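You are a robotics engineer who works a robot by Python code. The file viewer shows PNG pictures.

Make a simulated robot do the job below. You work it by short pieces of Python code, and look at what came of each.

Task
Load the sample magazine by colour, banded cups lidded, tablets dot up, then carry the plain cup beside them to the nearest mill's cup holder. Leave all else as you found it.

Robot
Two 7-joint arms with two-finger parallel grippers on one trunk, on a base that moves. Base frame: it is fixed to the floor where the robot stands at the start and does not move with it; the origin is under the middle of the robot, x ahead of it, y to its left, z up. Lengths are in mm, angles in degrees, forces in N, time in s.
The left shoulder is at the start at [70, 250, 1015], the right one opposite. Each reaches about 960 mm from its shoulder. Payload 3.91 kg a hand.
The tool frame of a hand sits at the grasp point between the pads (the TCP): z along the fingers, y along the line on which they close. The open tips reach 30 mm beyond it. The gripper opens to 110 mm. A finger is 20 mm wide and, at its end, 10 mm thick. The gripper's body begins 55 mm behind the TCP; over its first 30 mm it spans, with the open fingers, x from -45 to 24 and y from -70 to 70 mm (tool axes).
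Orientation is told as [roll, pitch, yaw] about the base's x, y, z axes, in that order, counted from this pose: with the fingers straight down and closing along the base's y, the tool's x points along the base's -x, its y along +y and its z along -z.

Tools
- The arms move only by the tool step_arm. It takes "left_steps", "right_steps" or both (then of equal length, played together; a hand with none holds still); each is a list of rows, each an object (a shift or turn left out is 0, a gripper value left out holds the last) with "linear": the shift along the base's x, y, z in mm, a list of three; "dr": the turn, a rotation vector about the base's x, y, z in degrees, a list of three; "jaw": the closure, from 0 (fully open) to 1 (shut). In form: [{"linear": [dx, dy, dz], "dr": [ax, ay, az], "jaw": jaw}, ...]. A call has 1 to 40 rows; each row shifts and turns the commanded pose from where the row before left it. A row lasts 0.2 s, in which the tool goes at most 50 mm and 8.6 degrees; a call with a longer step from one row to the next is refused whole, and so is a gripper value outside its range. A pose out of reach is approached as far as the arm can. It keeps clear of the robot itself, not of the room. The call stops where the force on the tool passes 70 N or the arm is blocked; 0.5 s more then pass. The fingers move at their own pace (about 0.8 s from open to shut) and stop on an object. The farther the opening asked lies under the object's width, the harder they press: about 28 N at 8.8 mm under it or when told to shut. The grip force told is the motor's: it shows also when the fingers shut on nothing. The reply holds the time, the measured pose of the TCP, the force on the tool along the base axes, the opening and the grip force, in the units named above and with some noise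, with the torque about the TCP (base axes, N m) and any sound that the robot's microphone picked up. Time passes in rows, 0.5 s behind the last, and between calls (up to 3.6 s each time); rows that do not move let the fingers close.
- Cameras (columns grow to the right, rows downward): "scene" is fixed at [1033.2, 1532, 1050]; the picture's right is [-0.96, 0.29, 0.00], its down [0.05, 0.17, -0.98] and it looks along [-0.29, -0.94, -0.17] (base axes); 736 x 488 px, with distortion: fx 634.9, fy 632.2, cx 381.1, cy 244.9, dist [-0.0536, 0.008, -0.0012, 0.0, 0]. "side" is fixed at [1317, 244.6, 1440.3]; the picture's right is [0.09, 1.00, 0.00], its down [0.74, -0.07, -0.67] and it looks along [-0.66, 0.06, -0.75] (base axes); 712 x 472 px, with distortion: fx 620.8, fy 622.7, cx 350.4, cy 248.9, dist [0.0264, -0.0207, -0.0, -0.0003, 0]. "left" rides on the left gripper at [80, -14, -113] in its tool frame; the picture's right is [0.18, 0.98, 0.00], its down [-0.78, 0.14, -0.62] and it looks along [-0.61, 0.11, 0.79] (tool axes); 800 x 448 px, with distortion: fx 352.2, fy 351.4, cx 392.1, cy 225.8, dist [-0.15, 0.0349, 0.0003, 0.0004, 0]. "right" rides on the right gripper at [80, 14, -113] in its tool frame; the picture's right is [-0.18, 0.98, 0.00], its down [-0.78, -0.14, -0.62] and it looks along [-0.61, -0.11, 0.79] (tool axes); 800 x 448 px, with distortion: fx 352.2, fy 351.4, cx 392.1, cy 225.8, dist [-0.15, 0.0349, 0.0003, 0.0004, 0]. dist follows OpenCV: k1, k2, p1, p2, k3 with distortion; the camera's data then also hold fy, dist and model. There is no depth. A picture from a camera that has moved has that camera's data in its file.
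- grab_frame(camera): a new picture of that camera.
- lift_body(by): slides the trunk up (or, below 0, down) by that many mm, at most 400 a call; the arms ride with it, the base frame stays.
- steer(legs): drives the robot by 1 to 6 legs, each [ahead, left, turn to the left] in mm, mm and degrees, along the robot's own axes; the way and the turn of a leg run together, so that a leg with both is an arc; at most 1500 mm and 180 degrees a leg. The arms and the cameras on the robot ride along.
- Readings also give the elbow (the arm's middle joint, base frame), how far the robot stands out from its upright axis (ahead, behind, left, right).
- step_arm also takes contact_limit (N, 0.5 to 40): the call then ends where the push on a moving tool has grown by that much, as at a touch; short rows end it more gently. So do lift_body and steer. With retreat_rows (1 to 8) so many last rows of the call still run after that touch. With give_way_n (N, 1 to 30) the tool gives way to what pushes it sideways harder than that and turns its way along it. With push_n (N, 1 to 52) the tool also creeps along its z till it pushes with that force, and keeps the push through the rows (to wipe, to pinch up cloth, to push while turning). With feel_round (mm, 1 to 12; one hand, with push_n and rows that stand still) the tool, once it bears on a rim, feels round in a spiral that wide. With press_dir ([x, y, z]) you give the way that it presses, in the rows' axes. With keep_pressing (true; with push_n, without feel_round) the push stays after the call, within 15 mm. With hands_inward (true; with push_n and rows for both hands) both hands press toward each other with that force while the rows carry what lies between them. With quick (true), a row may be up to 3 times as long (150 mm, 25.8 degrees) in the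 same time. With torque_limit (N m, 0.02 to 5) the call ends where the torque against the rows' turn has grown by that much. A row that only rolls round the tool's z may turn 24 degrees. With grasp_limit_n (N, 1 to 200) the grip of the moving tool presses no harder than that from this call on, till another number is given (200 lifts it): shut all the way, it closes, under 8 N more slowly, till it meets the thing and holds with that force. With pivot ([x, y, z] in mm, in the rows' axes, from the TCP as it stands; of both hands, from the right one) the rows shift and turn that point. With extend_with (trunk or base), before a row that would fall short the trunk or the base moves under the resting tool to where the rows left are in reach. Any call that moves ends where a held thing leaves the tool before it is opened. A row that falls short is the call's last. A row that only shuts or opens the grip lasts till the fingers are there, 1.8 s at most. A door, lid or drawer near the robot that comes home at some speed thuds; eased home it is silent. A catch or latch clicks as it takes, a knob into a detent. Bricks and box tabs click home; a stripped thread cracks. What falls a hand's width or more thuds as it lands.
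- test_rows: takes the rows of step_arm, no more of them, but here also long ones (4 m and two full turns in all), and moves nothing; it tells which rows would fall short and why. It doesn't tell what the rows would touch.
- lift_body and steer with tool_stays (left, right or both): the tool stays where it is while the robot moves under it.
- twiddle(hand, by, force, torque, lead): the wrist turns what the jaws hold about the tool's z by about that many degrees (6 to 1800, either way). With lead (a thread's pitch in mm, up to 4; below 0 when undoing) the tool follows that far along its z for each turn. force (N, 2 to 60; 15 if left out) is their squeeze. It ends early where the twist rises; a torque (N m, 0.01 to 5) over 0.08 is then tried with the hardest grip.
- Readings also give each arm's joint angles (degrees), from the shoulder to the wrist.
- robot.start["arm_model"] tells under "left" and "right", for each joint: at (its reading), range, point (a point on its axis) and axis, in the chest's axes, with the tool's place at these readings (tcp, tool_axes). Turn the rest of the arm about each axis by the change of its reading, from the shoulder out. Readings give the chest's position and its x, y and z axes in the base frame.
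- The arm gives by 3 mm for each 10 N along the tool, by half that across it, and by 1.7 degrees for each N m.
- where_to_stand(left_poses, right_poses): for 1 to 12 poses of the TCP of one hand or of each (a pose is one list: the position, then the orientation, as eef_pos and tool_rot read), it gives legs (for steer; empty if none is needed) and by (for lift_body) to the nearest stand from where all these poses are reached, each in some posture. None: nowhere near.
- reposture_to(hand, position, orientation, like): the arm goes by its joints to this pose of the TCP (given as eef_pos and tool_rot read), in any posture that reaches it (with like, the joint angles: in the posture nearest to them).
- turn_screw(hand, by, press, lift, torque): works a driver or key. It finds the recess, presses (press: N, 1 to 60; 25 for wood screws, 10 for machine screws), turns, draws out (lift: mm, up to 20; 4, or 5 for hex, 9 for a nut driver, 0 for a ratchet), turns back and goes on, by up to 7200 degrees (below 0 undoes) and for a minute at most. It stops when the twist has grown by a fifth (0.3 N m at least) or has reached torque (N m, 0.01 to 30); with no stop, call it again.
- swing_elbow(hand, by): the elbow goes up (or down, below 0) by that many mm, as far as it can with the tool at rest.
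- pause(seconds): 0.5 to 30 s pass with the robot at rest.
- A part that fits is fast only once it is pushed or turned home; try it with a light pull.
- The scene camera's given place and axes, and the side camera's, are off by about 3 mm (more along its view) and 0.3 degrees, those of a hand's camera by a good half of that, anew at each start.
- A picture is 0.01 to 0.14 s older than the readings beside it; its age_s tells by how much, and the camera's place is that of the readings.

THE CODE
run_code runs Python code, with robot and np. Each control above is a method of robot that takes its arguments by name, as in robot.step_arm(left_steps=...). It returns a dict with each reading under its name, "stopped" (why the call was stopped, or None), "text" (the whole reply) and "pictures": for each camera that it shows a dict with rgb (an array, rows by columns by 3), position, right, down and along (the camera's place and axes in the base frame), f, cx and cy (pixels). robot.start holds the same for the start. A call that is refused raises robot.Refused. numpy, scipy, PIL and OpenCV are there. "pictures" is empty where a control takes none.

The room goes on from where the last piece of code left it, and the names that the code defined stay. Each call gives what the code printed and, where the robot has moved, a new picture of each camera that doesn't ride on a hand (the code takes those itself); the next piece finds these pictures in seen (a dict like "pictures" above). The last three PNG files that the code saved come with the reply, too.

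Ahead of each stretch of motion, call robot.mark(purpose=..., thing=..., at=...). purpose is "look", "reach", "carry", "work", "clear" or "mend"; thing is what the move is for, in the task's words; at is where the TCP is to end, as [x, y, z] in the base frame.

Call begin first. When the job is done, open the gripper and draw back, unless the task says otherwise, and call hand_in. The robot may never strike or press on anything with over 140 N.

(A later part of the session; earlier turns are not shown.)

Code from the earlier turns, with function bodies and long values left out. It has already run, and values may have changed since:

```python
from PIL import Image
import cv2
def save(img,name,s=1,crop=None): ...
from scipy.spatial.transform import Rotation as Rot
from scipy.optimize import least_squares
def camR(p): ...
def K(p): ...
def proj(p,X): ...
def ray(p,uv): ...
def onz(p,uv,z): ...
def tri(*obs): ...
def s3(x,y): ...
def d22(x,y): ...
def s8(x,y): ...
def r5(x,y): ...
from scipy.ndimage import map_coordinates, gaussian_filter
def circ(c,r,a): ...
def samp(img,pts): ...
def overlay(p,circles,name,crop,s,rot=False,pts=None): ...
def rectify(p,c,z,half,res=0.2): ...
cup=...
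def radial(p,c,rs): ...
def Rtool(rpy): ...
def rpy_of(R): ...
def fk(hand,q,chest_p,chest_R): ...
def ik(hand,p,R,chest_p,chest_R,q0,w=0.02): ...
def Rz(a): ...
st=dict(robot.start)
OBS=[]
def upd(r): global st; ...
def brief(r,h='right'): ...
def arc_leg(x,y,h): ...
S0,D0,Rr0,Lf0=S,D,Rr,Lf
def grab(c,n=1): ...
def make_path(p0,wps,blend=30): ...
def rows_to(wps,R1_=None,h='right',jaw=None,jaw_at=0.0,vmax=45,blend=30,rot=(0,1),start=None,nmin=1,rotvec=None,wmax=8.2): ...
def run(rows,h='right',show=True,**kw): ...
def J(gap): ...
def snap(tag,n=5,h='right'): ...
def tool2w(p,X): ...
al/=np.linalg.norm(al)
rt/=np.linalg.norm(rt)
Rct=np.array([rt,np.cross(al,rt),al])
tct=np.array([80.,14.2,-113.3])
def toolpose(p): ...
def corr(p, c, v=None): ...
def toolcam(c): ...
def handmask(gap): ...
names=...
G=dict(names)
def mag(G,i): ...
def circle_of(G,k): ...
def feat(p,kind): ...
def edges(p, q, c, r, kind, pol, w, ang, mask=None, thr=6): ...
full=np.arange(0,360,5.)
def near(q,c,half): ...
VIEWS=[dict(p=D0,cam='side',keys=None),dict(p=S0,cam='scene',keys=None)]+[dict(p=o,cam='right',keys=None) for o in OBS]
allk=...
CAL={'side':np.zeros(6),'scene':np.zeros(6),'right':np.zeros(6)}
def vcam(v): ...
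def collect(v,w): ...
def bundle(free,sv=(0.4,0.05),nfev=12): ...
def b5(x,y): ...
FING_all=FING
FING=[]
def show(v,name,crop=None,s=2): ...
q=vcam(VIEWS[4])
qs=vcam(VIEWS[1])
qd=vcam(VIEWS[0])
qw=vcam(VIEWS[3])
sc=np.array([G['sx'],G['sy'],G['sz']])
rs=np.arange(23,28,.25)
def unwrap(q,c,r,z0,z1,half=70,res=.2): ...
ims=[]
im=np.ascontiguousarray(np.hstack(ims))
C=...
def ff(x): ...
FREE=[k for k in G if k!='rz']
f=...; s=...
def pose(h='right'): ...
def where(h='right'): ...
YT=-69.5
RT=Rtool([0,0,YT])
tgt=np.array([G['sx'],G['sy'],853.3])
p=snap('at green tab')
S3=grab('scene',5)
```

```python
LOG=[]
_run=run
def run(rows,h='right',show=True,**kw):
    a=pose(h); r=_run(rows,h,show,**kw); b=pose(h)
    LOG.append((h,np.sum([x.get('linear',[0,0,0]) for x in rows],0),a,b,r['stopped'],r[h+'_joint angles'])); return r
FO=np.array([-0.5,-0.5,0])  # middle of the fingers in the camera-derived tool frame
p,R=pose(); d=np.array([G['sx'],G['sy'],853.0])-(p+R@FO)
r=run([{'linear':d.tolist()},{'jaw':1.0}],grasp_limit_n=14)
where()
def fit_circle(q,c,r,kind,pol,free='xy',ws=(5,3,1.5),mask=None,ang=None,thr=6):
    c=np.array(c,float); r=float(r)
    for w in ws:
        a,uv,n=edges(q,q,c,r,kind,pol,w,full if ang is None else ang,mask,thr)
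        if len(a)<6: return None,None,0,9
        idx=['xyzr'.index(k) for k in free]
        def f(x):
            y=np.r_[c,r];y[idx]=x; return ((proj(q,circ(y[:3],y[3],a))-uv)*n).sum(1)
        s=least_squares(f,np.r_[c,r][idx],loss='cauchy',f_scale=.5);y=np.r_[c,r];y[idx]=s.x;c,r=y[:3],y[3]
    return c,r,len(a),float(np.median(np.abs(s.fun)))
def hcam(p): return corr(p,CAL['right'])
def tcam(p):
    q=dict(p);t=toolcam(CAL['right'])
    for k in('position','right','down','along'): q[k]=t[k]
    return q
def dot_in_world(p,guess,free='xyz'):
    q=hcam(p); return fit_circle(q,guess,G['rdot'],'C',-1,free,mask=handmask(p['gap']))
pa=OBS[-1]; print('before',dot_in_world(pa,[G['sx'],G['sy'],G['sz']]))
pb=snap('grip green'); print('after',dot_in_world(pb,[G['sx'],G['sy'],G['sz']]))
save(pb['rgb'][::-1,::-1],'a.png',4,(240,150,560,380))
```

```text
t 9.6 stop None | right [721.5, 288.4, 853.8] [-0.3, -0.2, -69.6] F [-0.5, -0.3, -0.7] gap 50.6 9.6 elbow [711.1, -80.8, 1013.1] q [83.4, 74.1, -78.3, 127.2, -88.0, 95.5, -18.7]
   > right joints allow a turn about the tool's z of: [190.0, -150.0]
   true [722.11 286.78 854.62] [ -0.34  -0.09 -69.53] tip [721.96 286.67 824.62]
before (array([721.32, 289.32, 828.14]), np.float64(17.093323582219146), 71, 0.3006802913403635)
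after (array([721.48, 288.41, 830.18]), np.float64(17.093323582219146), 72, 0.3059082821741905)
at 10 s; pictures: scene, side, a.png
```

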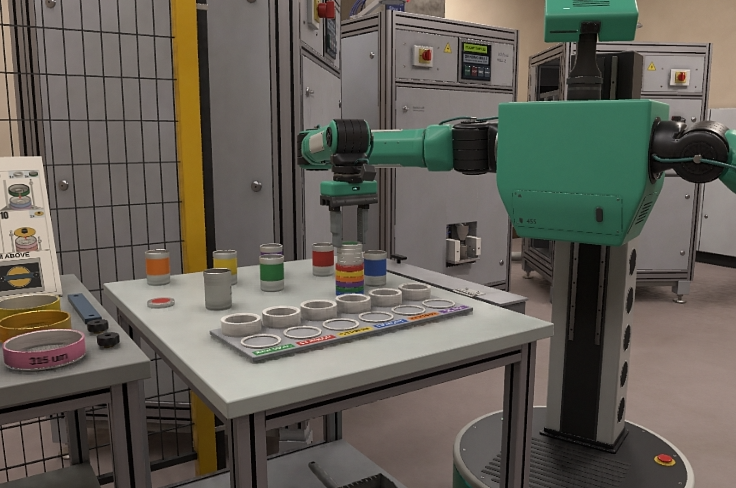

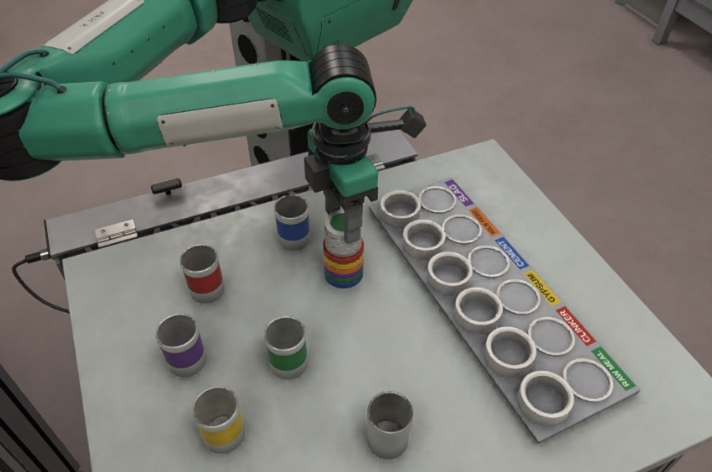

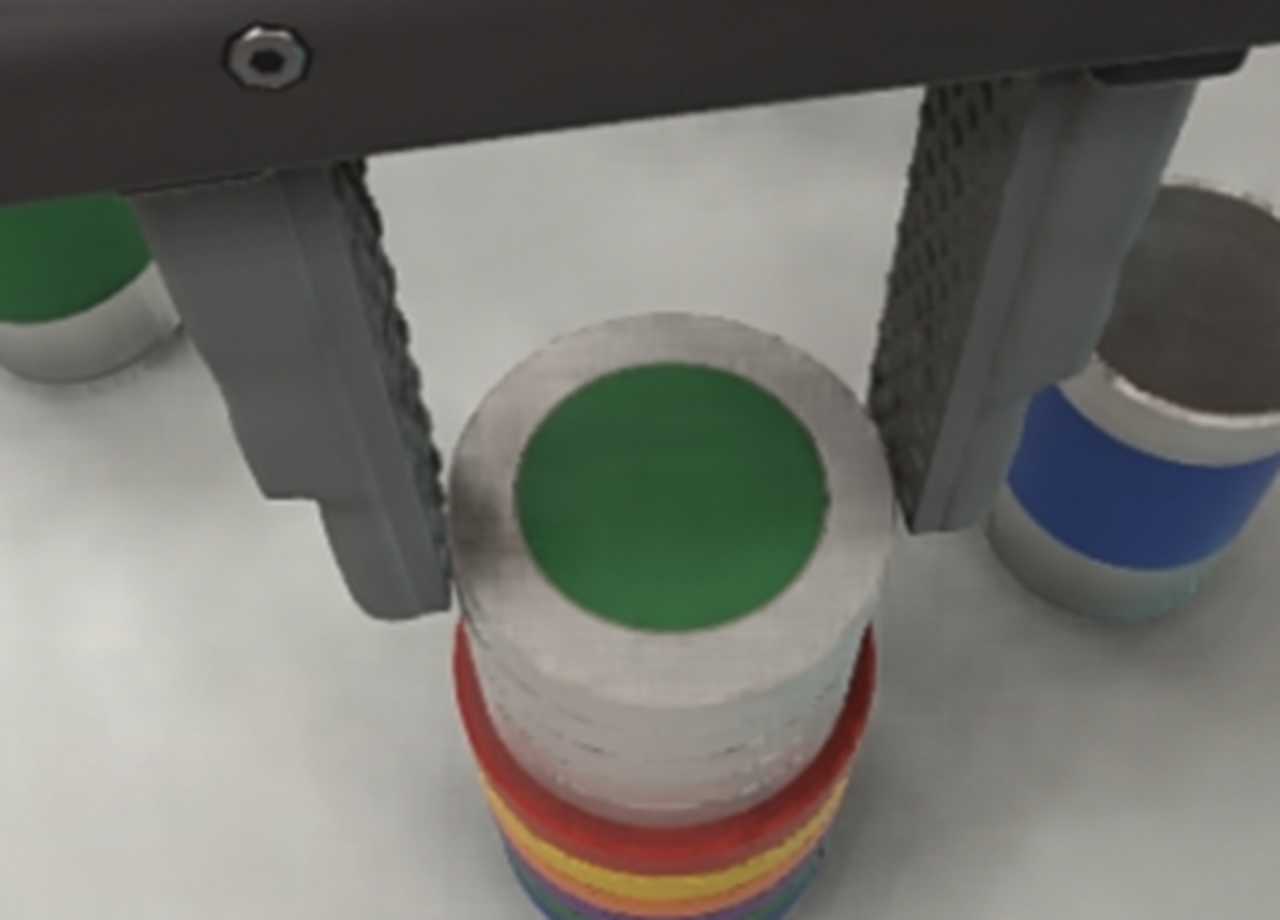

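```python
# commanded-pose tracker with a filtered offset
EST={'right':[np.array([722.2,288.2,853.7]),Rtool([-0.15,-0.1,-69.45])]}
def pose(h='right'): return EST[h][0].copy(),EST[h][1].copy()
def meas(h='right'):
    p1,R1_=np.array(st[h+'_eef_pos'],float),Rtool(st[h+'_tool_rot'])
    if h!='right': return p1,R1_
    p2,R2=toolpose(robot.grab_frame(camera='right')['pictures']['right'])
    return (p1+p2)/2,Rot.from_matrix(np.array([R1_,R2])).mean().as_matrix()
def run(rows,h='right',show=True,gain=0.25,**kw):
    r=_run(rows,h,show,**kw); p,R=pose(h)
    for x in rows:
        p=p+np.array(x.get('linear',[0,0,0])); R=Rot.from_rotvec(x.get('dr',[0,0,0]),degrees=True).as_matrix()@R
    pm,Rm=meas(h); e=pm-p; er=Rot.from_matrix(Rm@R.T).as_rotvec(degrees=True)
    g=1 if (r['stopped'] or np.linalg.norm(e)>3.5) else gain
    EST[h]=[p+g*e,Rot.from_rotvec(er*max(g,0.5),degrees=True).as_matrix()@R]
    LOG.append((h,p,pm,r['stopped']))
    if show: print('   est',EST[h][0],rpy_of(EST[h][1]),'innov',e,er)
    return r
magk=[(t,i) for t in('si','so','ri','ro') for i in range(6)]
def held_mask(c_tool,r,z0,z1,pad=2):
    tc=toolcam(CAL['right']);m=np.zeros((448,800),np.uint8)
    X=np.r_[circ([c_tool[0],c_tool[1],z0],r+pad,full),circ([c_tool[0],c_tool[1],z1],r+pad,full)]
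    cv2.fillConvexPoly(m,cv2.convexHull(np.int32(proj(tc,X))),1); return m>0
def localize(p,keys,mask=None,keep=True,ws=(4,2.5,1.5)):
    v=dict(p=p,cam='right',keys=keys,v=np.zeros(6))
    if mask is not None: v['mask']=mask
    v['v'][:3]=p['tcp']-toolpose(p)[0]
    for w in ws:
        collect(v,w)
        if not v['E']: print('no edges'); return None
        X=np.concatenate([circ(*circle_of(G,k),a) for k,a,uv,n in v['E']]);UV=np.concatenate([e[2] for e in v['E']]);N=np.concatenate([e[3] for e in v['E']])
        def f(x):
            d=((proj(corr(p,CAL['right'],x),X)-UV)*N).sum(1); return np.r_[np.sign(d)*np.sqrt(np.log1p((d/.5)**2))*.5,x/np.repeat([.9,.15],3)]
        s=least_squares(f,v['v']);v['v']=s.x
    q=corr(p,np.zeros(6),v['v']);tp,tR=toolpose(q)
    print('   loc',tp,rpy_of(tR),'n',len(X),'res %.2f'%np.median(np.abs(s.fun[:-6])*2*.5),'v',v['v'],'vs est',tp-p['tcp'])
    if keep: VIEWS.append(v)
    v['tp'],v['tR']=tp,tR
    return v
def dot_in_tool(p,z=24.5):
    return fit_circle(tcam(p),[0,0,z],G['rdot'],'C',-1,'xyz',ws=(7,3,1.5),mask=handmask(p['gap']))
print('in tool',dot_in_tool(pb))
rg=mag(G,5)[1]; p0,_=pose()
robot.mark(purpose='carry',thing='green tablet',at=[rg[0],rg[1],764.5])
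mid=p0[:2]+(rg-p0[:2])*0.35
rows=rows_to([p0+[0,0,30],np.r_[mid,875],np.r_[rg,815],np.r_[rg,790]],RT,blend=[15,60,20])
print(len(rows),robot.test_rows(right_steps=rows)['text'])
run(rows)
p=snap('over green ring'); ct=dot_in_tool(p);print('in tool',ct)
v=localize(p,magk,held_mask(ct[0],25.3,ct[0][2],ct[0][2]+8.6))
show(v,'a.png')
```

```text
in tool (array([ 1.9 ,  0.14, 24.28]), np.float64(17.093323582219146), 72, 0.2847657863734576)
12 every row is in reach
t 12.4 stop None | right [935.2, 583.3, 790.7] [0.0, 0.1, -69.6] F [0.1, 0.5, -0.3] gap 50.2 13.2 elbow [757.4, 257.5, 984.6] q [84.2, 23.7, -82.3, 49.4, -97.4, 90.3, -46.3]
   > right joints allow a turn about the tool's z of: [220.0, -120.0]
   est [936.56 582.99 790.42] [ -0.04   0.08 -69.53] innov [-2.11  0.22  1.66] [ 0.13  0.13 -0.06]
in tool (array([ 2.46,  0.09, 25.42]), np.float64(17.093323582219146), 71, 0.21699605590718657)
   loc [935.24 582.04 790.98] [ -0.02   0.34 -69.49] n 851 res 0.33 v [ 0.28 -1.27 -1.45  0.15 -0.08  0.03] vs est [-1.33 -0.95  0.57]
at 12 s; pictures: scene, side, a.png
```

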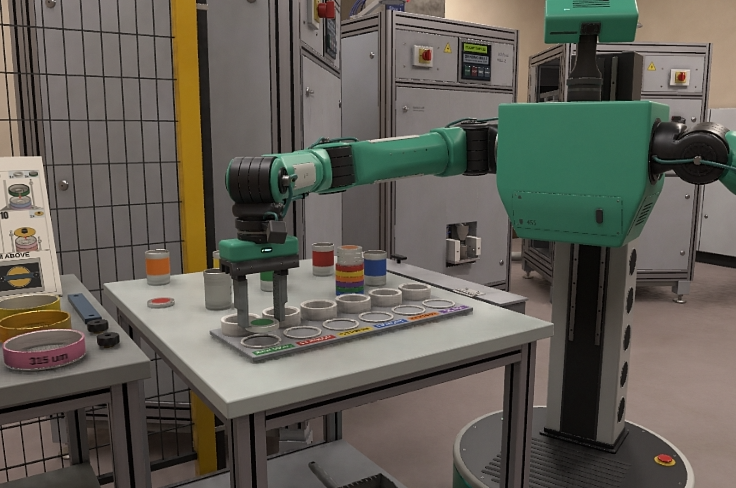

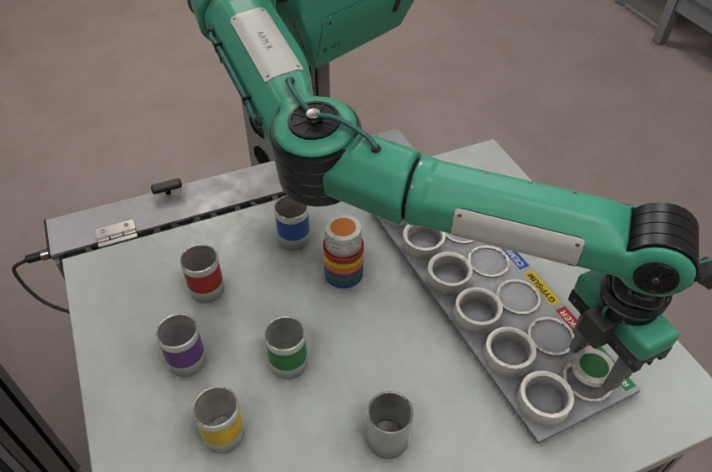

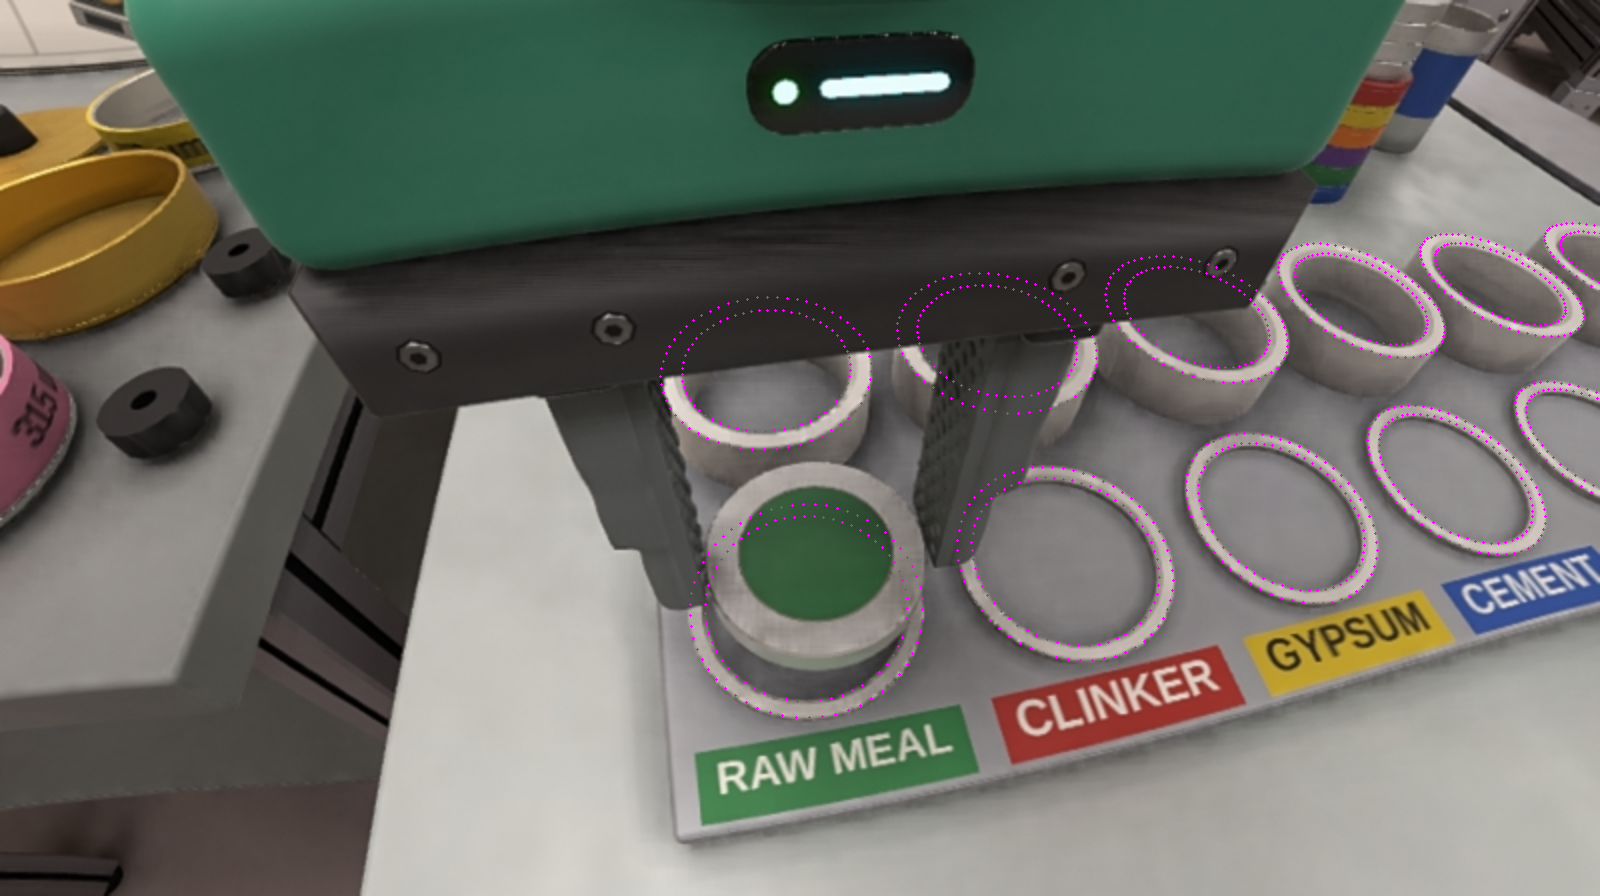

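```python
for w in (2,1.5):
    for v_ in VIEWS: collect(v_,w)
    f,s=bundle(FREE,sv=(0.8,0.12))
f(s.x,True);print(CAL);print({k:round(float(x),2) for k,x in G.items()})
def rr(x,y,s=2): return (799-((x+.5)/s-.5),447-((y+.5)/s-.5))
qg=vcam(VIEWS[-1]);qw=vcam(VIEWS[3]);qd=vcam(VIEWS[0])
e=np.array([np.cos(np.radians(G['mh'])),np.sin(np.radians(G['mh']))]);n=np.array([-e[1],e[0]])
# plate height by matching the labels between views
a,b=np.meshgrid(np.arange(-30,30,.5),np.arange(36,58,.5))
for i in (2,3,4,5):
    xy=mag(G,i)[1]+a.ravel()[:,None]*e+b.ravel()[:,None]*n;out=[]
    zs_=np.arange(724,734,.25)
    for z in zs_:
        W=np.c_[xy,np.full(len(xy),z)];u=[samp(q_['rgb'],proj(q_,W))[:,1] for q_ in (qg,qw,qd)]
        out.append([np.corrcoef(u[0],u[1])[0,1],np.corrcoef(u[0],u[2])[0,1]])
    out=np.array(out);print(i,zs_[out.argmax(0)],out.max(0))
def tilt_fit(p,c,rdot):
    q=tcam(p);a,uv,nn=edges(q,q,c,rdot,'C',-1,2,full,handmask(p['gap']))
    def f(x):
        X=circ([0,0,0],rdot,a)@Rot.from_rotvec([x[3],x[4],0],degrees=True).as_matrix().T+x[:3]; return ((proj(q,X)-uv)*nn).sum(1)
    return least_squares(f,np.r_[c,0,0],loss='cauchy',f_scale=.5).x
ct=dot_in_tool(p);print(ct,tilt_fit(p,ct[0],G['rdot']));c0=dot_in_tool(pb);print(c0,tilt_fit(pb,c0[0],G['rdot']))
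save(p['rgb'][::-1,::-1],'a.png',6,(310,200,500,380))
```

```text
side None 2428 med|d| 0.20 [0. 0. 0. 0. 0. 0.]
scene None 2047 med|d| 0.23 [0. 0. 0. 0. 0. 0.]
right start 697 med|d| 0.43 [ 0.17  0.14  0.38 -0.02 -0.09  0.01]
right way 1195 med|d| 0.26 [-0.34 -0.21  0.27 -0.03 -0.02 -0.04]
right overstack 270 med|d| 0.12 [ 0.05  0.45  0.49 -0.02 -0.05  0.04]
right over green ring 855 med|d| 0.38 [ 0.28 -0.4  -1.06  0.09 -0.06  0.02]
{'side': array([-0.3 , -0.55,  2.47, -0.04, -0.1 , -0.04]), 'scene': array([ 0.96,  2.93, -0.07,  0.11,  0.03, -0.14]), 'right': array([ 0.01,  0.52, -0.24, -0.08,  0.11, -0.  ])}
{'mx': 615.86, 'my': 388.08, 'mh': 20.57, 'pitch': 73.95, 'cross': 69.98, 'zs': 751.87, 'zr': 733.61, 'rsi': 25.57, 'rso': 31.85, 'rri': 26.69, 'rro': 30.84, 'zc': 791.79, 'rci': 23.57, 'sx': 722.28, 'sy': 288.05, 'sz': 827.95, 'rdot': 17.08, 'rx': 1096.5, 'ry': 270.3, 'rz': 728.3, 'zb0': 743.92, 'zb1': 779.09, 'rb0': 24.91, 'rb1': 24.83, 'bluex': 646.53, 'bluey': 216.98, 'redx': 735.71, 'redy': 87.31, 'purplex': 854.01, 'purpley': 68.32, 'greenx': 870.68, 'greeny': 202.51, 'yellowx': 963.04, 'yellowy': 121.69, 'plainx': 988.51, 'plainy': 318.91, 'orangex': 1108.11, 'orangey': 75.9}
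2 [731.25 731.25] [0.88 0.6 ]
3 [731.25 731.  ] [0.93 0.73]
4 [731.   731.25] [0.86 0.79]
5 [731. 731.] [0.7  0.68]
(array([ 2.26,  0.46, 25.81]), np.float64(17.077908503386286), 71, 0.2122902875580974) [ 2.27  0.51 25.75  0.78  0.34]
(array([ 1.57,  0.52, 24.84]), np.float64(17.077908503386286), 72, 0.29419889097003193) [ 1.61  0.5  24.77 -0.5  -0.06]
at 12 s; pictures: a.png
```

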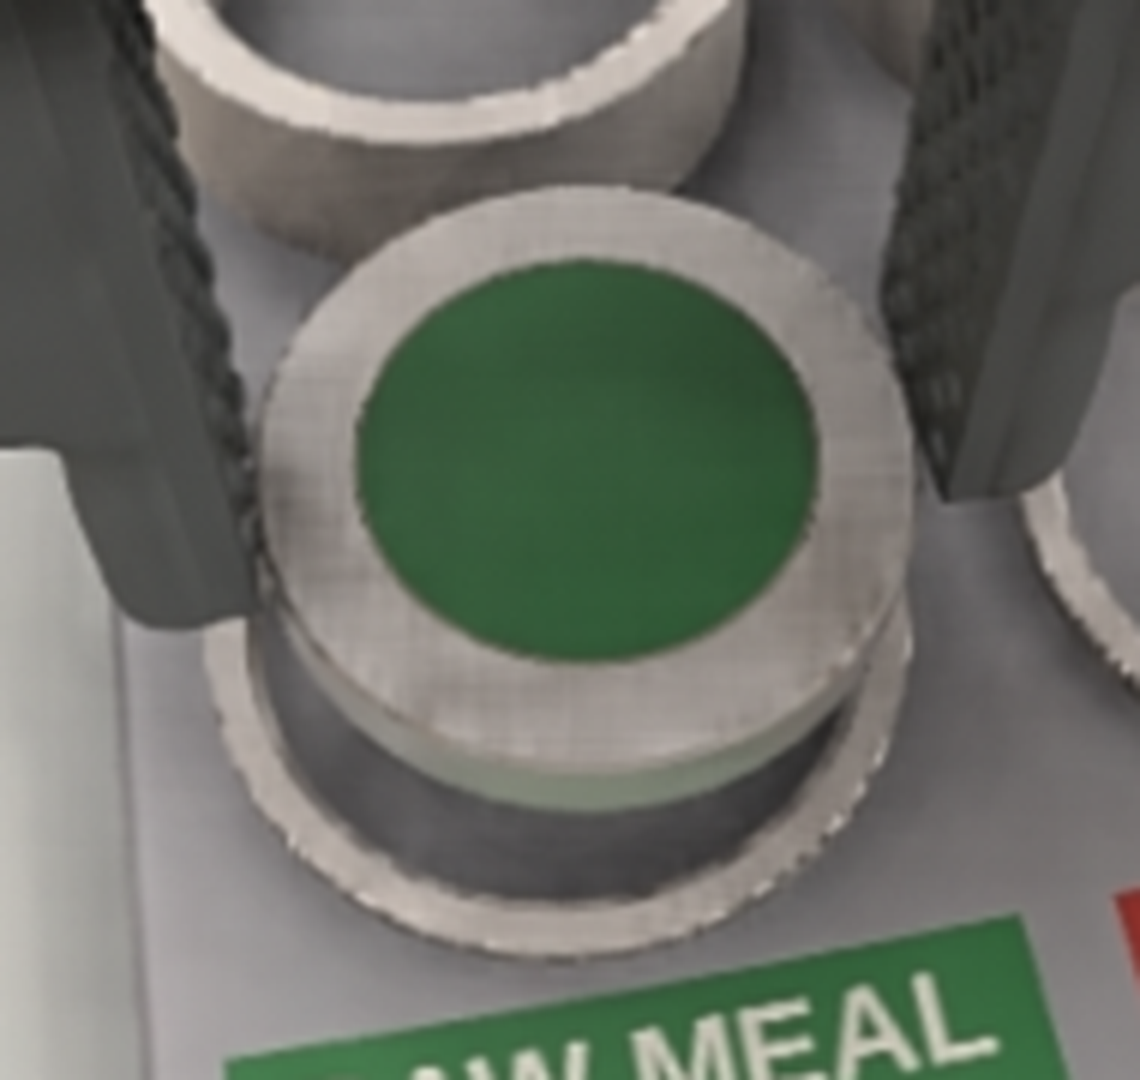

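```python
ZP=730.3
def vpose(v): return toolpose(corr(v['p'],np.zeros(6),v['v']))
tp,tR=vpose(VIEWS[-1]); cw=tp+tR@ct[0]; print(tp,cw)
d=np.r_[mag(G,5)[1],ZP+8.6-0.8]-cw; print('d',d)
p0,_=pose()
rows=rows_to([p0+[d[0],d[1],d[2]*0.55],p0+d],RT,vmax=8,blend=6)
r=run(rows,contact_limit=3)
p=snap('green set'); ct2=dot_in_tool(p);print('in tool',ct2)
v=localize(p,magk,held_mask(ct2[0],25.3,ct2[0][2],ct2[0][2]+8.6,0.5))
print('tablet',v['tp']+v['tR']@ct2[0],'ring',mag(G,5)[1])
save(p['rgb'][::-1,::-1],'a.png',6,(310,200,500,380))
```

```text
[935.18 582.78 791.46] [934.75 585.17 765.66]
d [  2.68  -1.64 -27.56]
t 14.3 stop stopped in row 6 (right hand): the force on the tool changed by as much as was asked; the commanded pose now lies on the row's line, as far along as the tool got | right [938.7, 579.8, 768.9] [0.0, 0.1, -69.5] F [0.1, 1.6, -0.7] gap 50.2 12.9 elbow [756.3, 254.4, 975.1] q [82.6, 23.6, -82.7, 48.5, -97.8, 88.4, -47.1]
   > right joints allow a turn about the tool's z of: [220.0, -120.0]
   > stopped in row 6 (right hand): the force on the tool changed by as much as was asked; the commanded pose now lies on the row's line, as far along as the tool got
   est [938.46 580.43 768.92] [ -0.04   0.19 -69.49] innov [-0.78 -0.92  6.06] [0.16 0.1  0.01]
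in tool (array([ 3.31,  0.7 , 23.89]), np.float64(17.077908503386286), 72, 0.3772175462364021)
   loc [938.24 580.62 768.71] [ -0.1    0.38 -69.46] n 617 res 0.30 v [ 0.11 -0.61 -0.1   0.08  0.06  0.01] vs est [-0.22  0.19 -0.21]
tablet [937.64 584.1  744.84] ring [937.43 583.53]
at 14 s; pictures: scene, side, a.png
```

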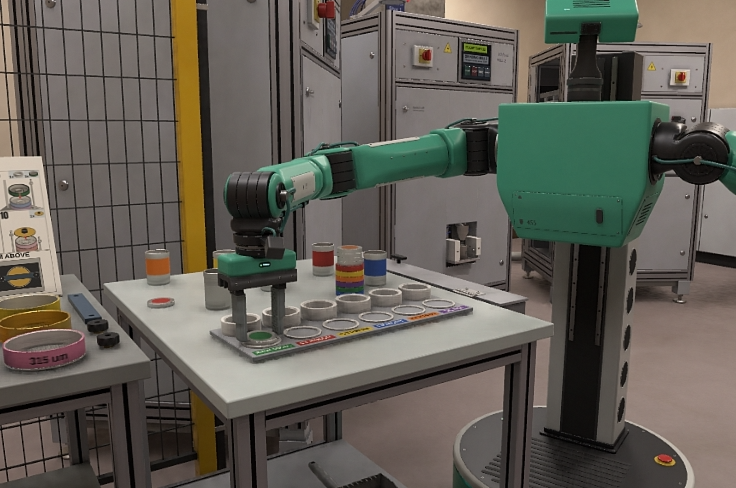

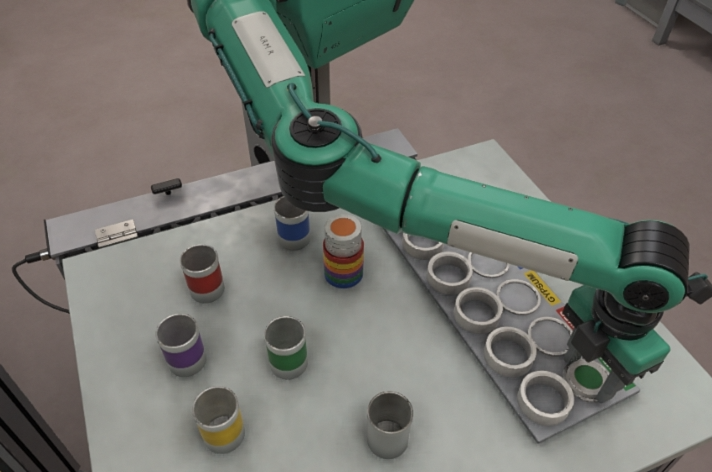

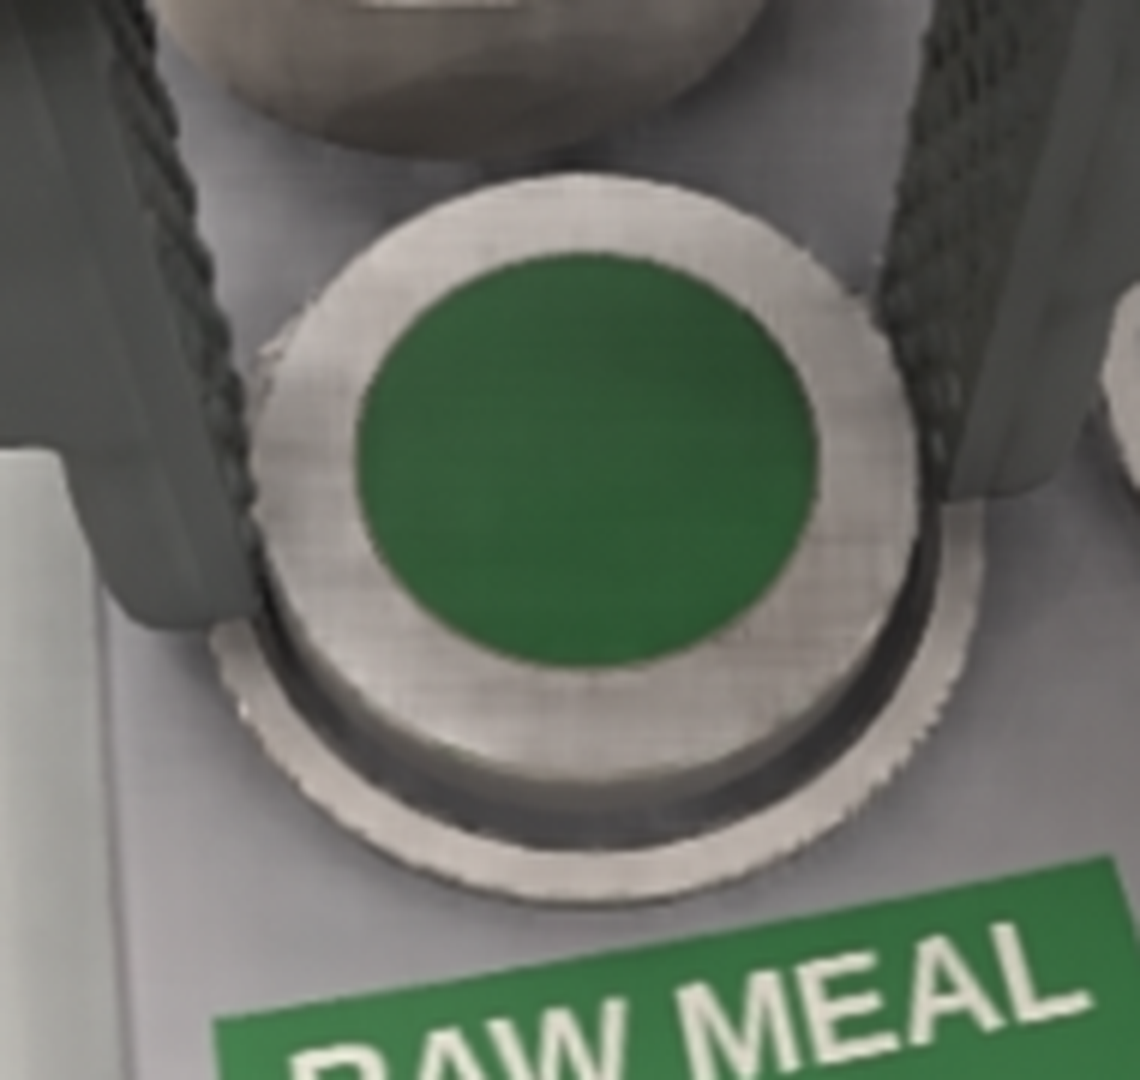

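```python
def disc_fit(p,c,rout=25.0,dz=0.0,free_dz=True,tilt=(0,0),pol=-1):
    q=tcam(p);m=handmask(p['gap']-4) if False else None
    x=np.r_[c,tilt,rout,dz]
    def pts(x,r,a,dz): return (circ([0,0,dz],r,a))@Rot.from_rotvec([x[3],x[4],0],degrees=True).as_matrix().T+x[:3]
    for w in (3,1.5):
        a1,uv1,n1=edges(q,q,x[:3],G['rdot'],'C',-1,w+1,full)
        a2,uv2,n2=edges(q,q,x[:3]+[0,0,x[6]],x[5],'L',pol,w+1,full,None,5)
        def f(x): return np.r_[((proj(q,pts(x,G['rdot'],a1,0))-uv1)*n1).sum(1),((proj(q,pts(x,x[5],a2,x[6]))-uv2)*n2).sum(1)]
        s=least_squares(f,x,loss='cauchy',f_scale=.4);x=s.x
    return x,len(a2),np.median(np.abs(s.fun))
for pp in (OBS[-3],OBS[-2],OBS[-1]):
    c=dot_in_tool(pp)[0];print(pp['tag'],c,tilt_fit(pp,c,G['rdot']),disc_fit(pp,c))
pp=OBS[-2];c=dot_in_tool(pp)[0]
overlay(tcam(pp),[(c,G['rdot']),(c,25),(c+[0,0,8.6],25)],'a.png',(310,90,470,240),7,True)
Sx=grab('scene',6);Dx=grab('side',6)
qs=corr(Sx,CAL['scene']);qd=corr(Dx,CAL['side'])
C=[(np.r_[mag(G,5)[1],G['zr']],G['rri']),(np.r_[mag(G,5)[1],G['zr']],G['rro'])]
overlay(qs,C,'b.png',(225,305,300,365),14);overlay(qd,C,'c.png',(550,345,630,415),13)
```

```text
grip green [ 1.57  0.52 24.84] [ 1.61  0.5  24.77 -0.5  -0.06] (array([ 2.04,  0.54, 24.08, -0.24,  1.02, 25.19,  1.31]), 50, np.float64(0.3863420309485539))
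over green ring [ 2.26  0.46 25.81] [ 2.27  0.51 25.75  0.78  0.34] (array([ 2.34,  0.41, 25.67, -0.07,  0.02, 24.74,  0.04]), 71, np.float64(0.1983390175810257))
green set [ 3.31  0.7  23.89] [ 2.41  0.51 25.57 -0.06 -3.32] (array([ 2.39,  0.42, 25.66, -0.34, -3.75, 25.19,  0.7 ]), 70, np.float64(0.23564699470834682))
at 14 s; pictures: a.png, b.png, c.png
```

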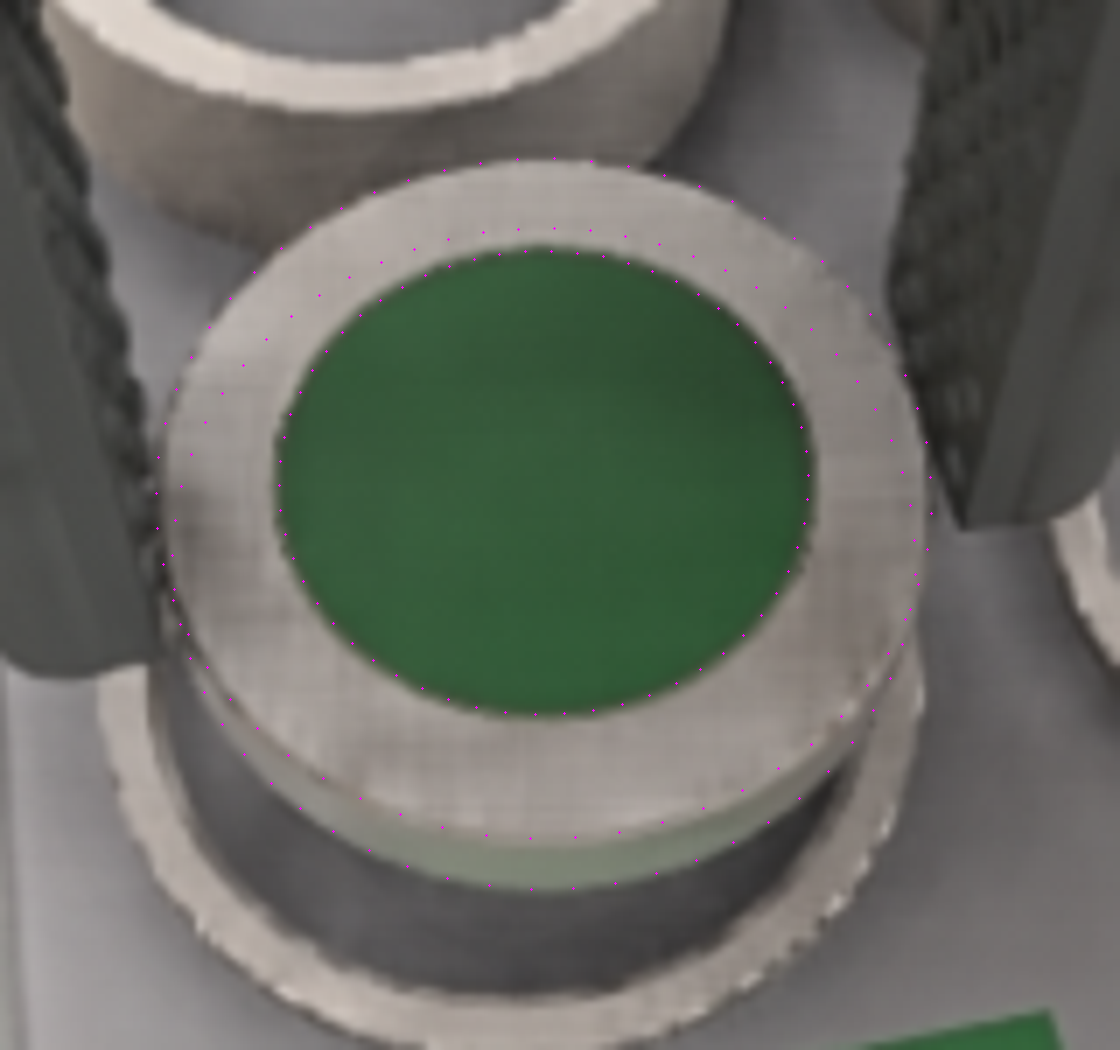

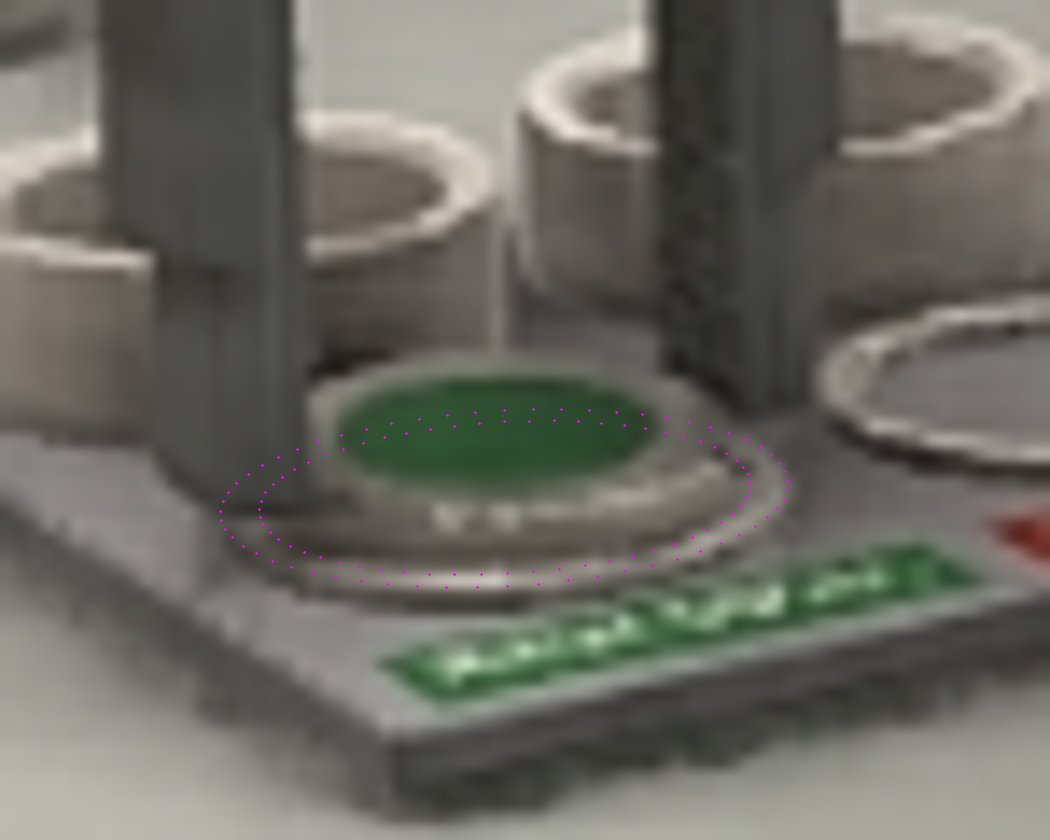

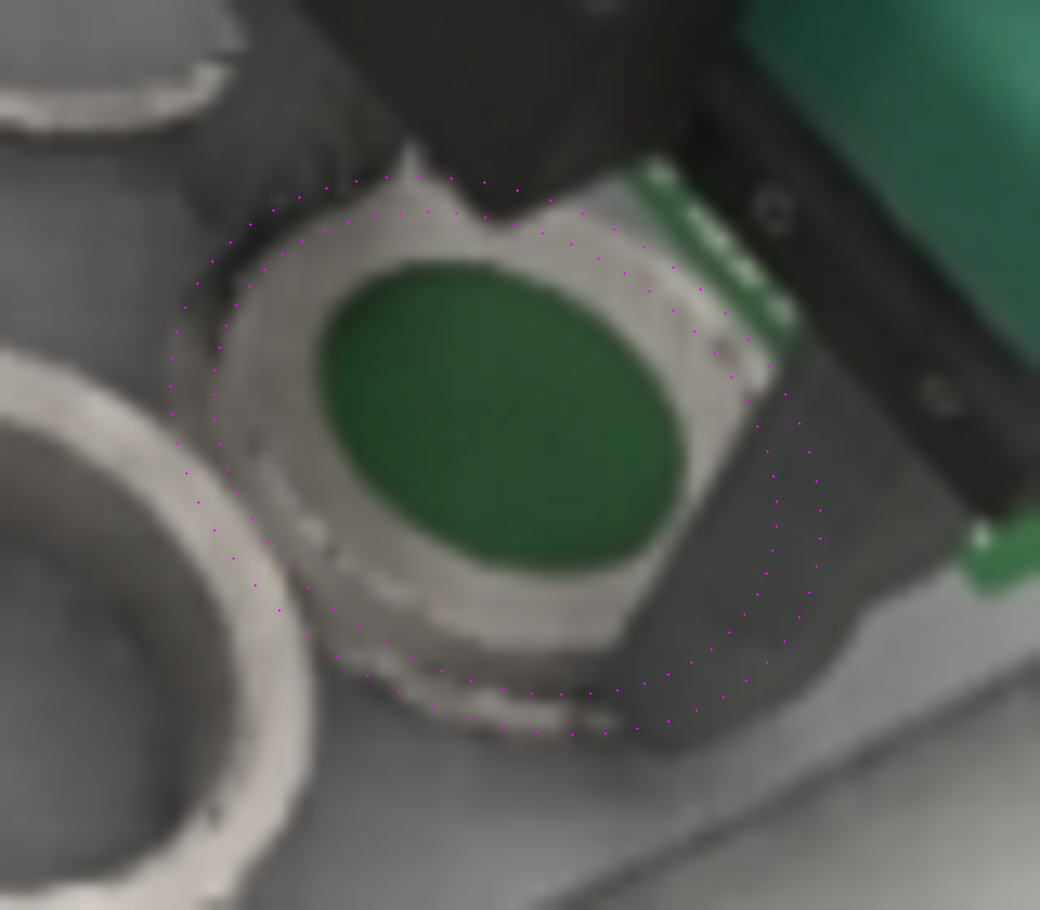

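```python
pp=OBS[-1];qh=vcam(VIEWS[-1]);tp,tR=vpose(VIEWS[-1])
def multi_dot(qs_,c,r=17.1,tilt=np.zeros(2),ws=(2.5,1.5)):
    x=np.r_[c,tilt,[r]*len(qs_)]
    def pts(x,r,a): return circ([0,0,0],r,a)@Rot.from_rotvec([x[3],x[4],0],degrees=True).as_matrix().T+x[:3]
    for w in ws:
        E=[edges(q,q,x[:3],x[5+i],'C',-1,w,full,None,4) for i,q in enumerate(qs_)]
        def f(x): return np.concatenate([((proj(q,pts(x,x[5+i],E[i][0]))-E[i][1])*E[i][2]).sum(1) for i,q in enumerate(qs_)])
        s=least_squares(f,x,loss='cauchy',f_scale=.4);x=s.x
    return x,[len(e_[0]) for e_ in E],np.median(np.abs(s.fun))
c0=tp+tR@np.array([2.4,.45,25.66]);print(c0,mag(G,5)[1])
for qq in ([qh,qs,qd],[qs,qd],[qh,qs],[qh,qd]):
    x=multi_dot(qq,c0);d=x[0][:2]-mag(G,5)[1];print(x,'along',d@e,'cross',d@n,'in tool',(x[0][:3]-tp)@tR)
print(multi_dot([vcam(VIEWS[4]),vcam(VIEWS[1]),vcam(VIEWS[0])],[G['sx'],G['sy'],G['sz']]))
for qq in (qs,qd,qh):
  for i in (4,5):
    print(i,fit_circle(qq,np.r_[mag(G,i)[1],G['zr']],G['rro'],'L',-1,'xy',ws=(1.5,))[0]-np.r_[mag(G,i)[1],G['zr']],fit_circle(qq,np.r_[mag(G,i)[1],G['zr']],G['rri'],'L',1,'xy',ws=(1.5,))[0]-np.r_[mag(G,i)[1],G['zr']])
overlay(qh,C,'a.png',(310,70,480,240),7,True)
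```

```text
[937.71 583.17 743.06] [937.43 583.53]
(array([938.05, 581.93, 740.71,  -3.07,  -0.91,  17.32,  17.08,  15.99]), [71, 72, 72], np.float64(0.1449607709785694)) along 0.01677717230175504 cross -1.7189748516616747 in tool [ 1.11  0.33 28.  ]
(array([938.09, 582.12, 740.66,  -3.26,  -0.91,  17.06,  16.02]), [72, 72], np.float64(0.124947041361298)) along 0.12003352094324468 cross -1.5576883511715032 in tool [ 1.27  0.43 28.05]
(array([938.06, 581.76, 740.51,  -2.89,  -0.81,  17.38,  17.13]), [72, 72], np.float64(0.14241697634544453)) along -0.0326354496992435 cross -1.8798205916159456 in tool [ 0.95  0.28 28.2 ]
(array([938.03, 582.01, 740.93,  -3.66,  -0.84,  17.27,  16.05]), [72, 72], np.float64(0.19691896984790058)) along 0.03272153793994957 cross -1.6430118638213522 in tool [ 1.19  0.35 27.79]
(array([722.18, 288.36, 828.22,  -0.8 ,  -0.18,  17.13,  17.51,  15.99]), [72, 67, 72], np.float64(0.1687153339645784))
4 [ 0.01 -0.46  0.  ] [-0.56  0.53  0.  ]
5 [-0.12  0.93  0.  ] [-0.89 -0.59  0.  ]
4 [-0.31  0.35  0.  ] [-0.21 -0.34  0.  ]
5 [-0.31 -0.19  0.  ] [ 0.82 -0.44  0.  ]
4 [-0.21 -0.14  0.  ] [0.55 0.33 0.  ]
5 [-0.1   0.04  0.  ] [-0.1  0.6  0. ]
at 14 s; pictures: a.png
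```

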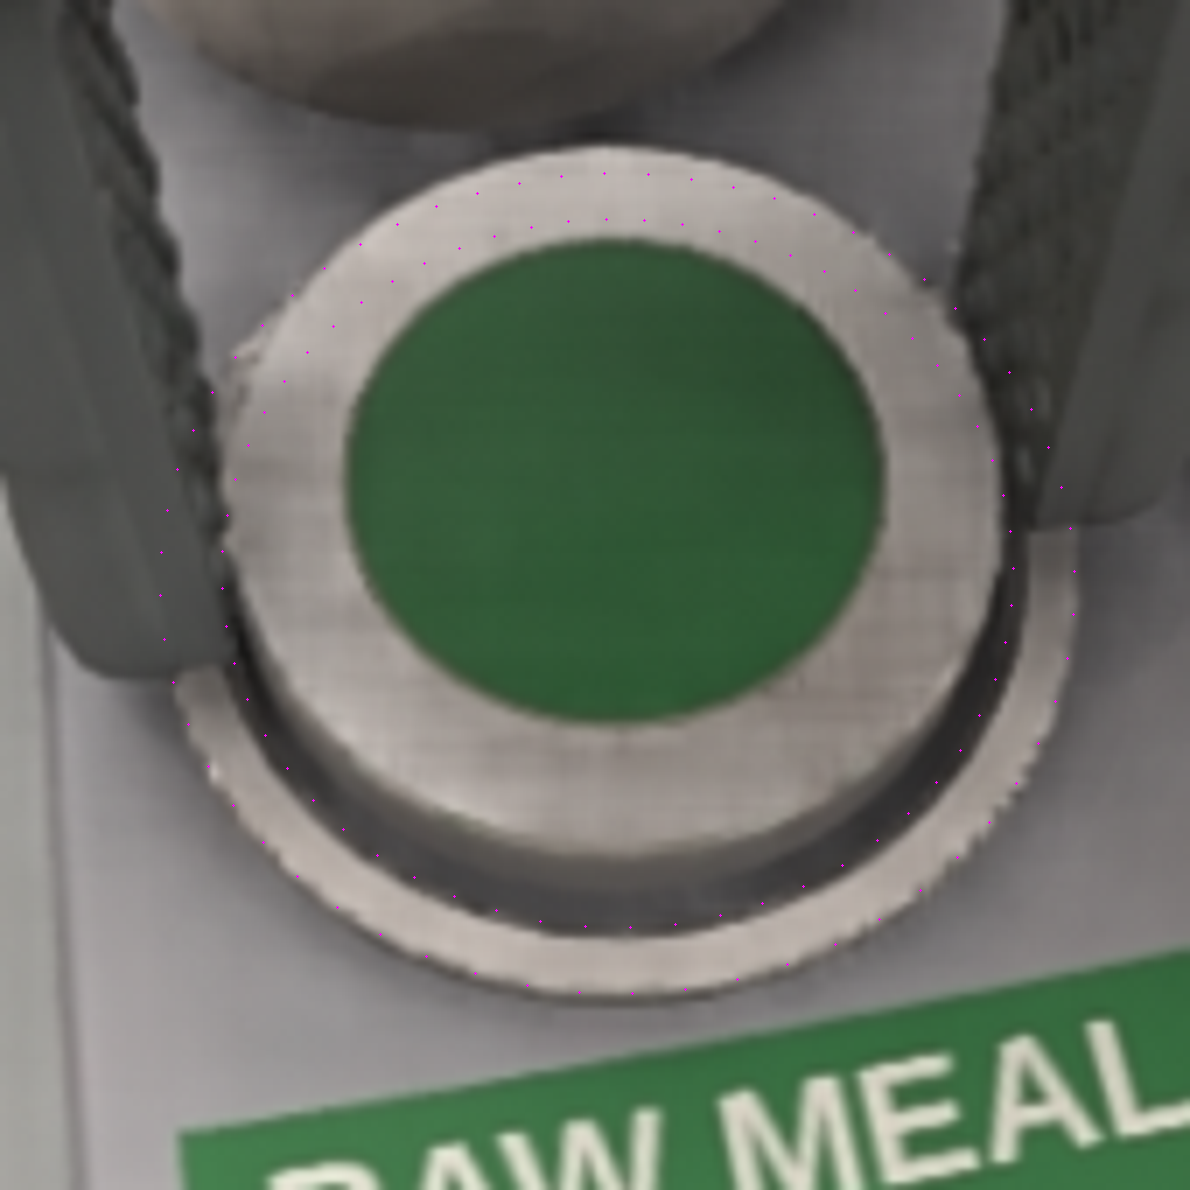

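```python
robot.mark(purpose='carry',thing='green tablet',at=[937.9,582.0,767])
run([{'linear':np.r_[1.7*n,0].tolist()},{'linear':[0,0,-1.9]}])
def three(tag,c_tool=(1.2,.35,28),mask=True):
    p=snap(tag); v=localize(p,magk,held_mask(c_tool,25.8,c_tool[2],c_tool[2]+8.6,1.5))
    qs=corr(grab('scene',6),CAL['scene']);qd=corr(grab('side',6),CAL['side'])
    return p,v,vcam(v),qs,qd
p,v,qh,qs,qd=three('green set2')
x=multi_dot([qh,qs,qd],v['tp']+v['tR']@np.array([1.2,.35,28]));d=x[0][:2]-mag(G,5)[1];print(x,'along',d@e,'cross',d@n,'in tool',(x[0][:3]-v['tp'])@v['tR'])
save(p['rgb'][::-1,::-1],'a.png',6,(310,200,500,380))
```

```text
t 15.0 stop None | right [938.2, 582.9, 768.8] [0.0, 0.2, -69.5] F [0.2, 1.2, 4.2] gap 50.2 12.9 elbow [753.5, 258.7, 971.6] q [82.6, 23.2, -82.7, 47.9, -97.8, 88.3, -47.3]
   > right joints allow a turn about the tool's z of: [220.0, -120.0]
   est [938.05 582.17 767.5 ] [ -0.05   0.22 -69.52] innov [0.77 0.6  1.94] [ 0.05  0.04 -0.07]
   loc [938.7  581.86 768.49] [ -0.18   0.37 -69.48] n 608 res 0.29 v [-0.35 -0.61 -0.53  0.05  0.09  0.12] vs est [ 0.65 -0.31  0.99]
(array([938.46, 583.23, 740.63,  -2.93,  -1.2 ,  17.29,  16.98,  16.04]), [72, 72, 72], np.float64(0.14212082486958422)) along 0.8594064755303544 cross -0.643171185806699 in tool [ 1.19  0.33 27.87]
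at 15 s; pictures: scene, side, a.png
```

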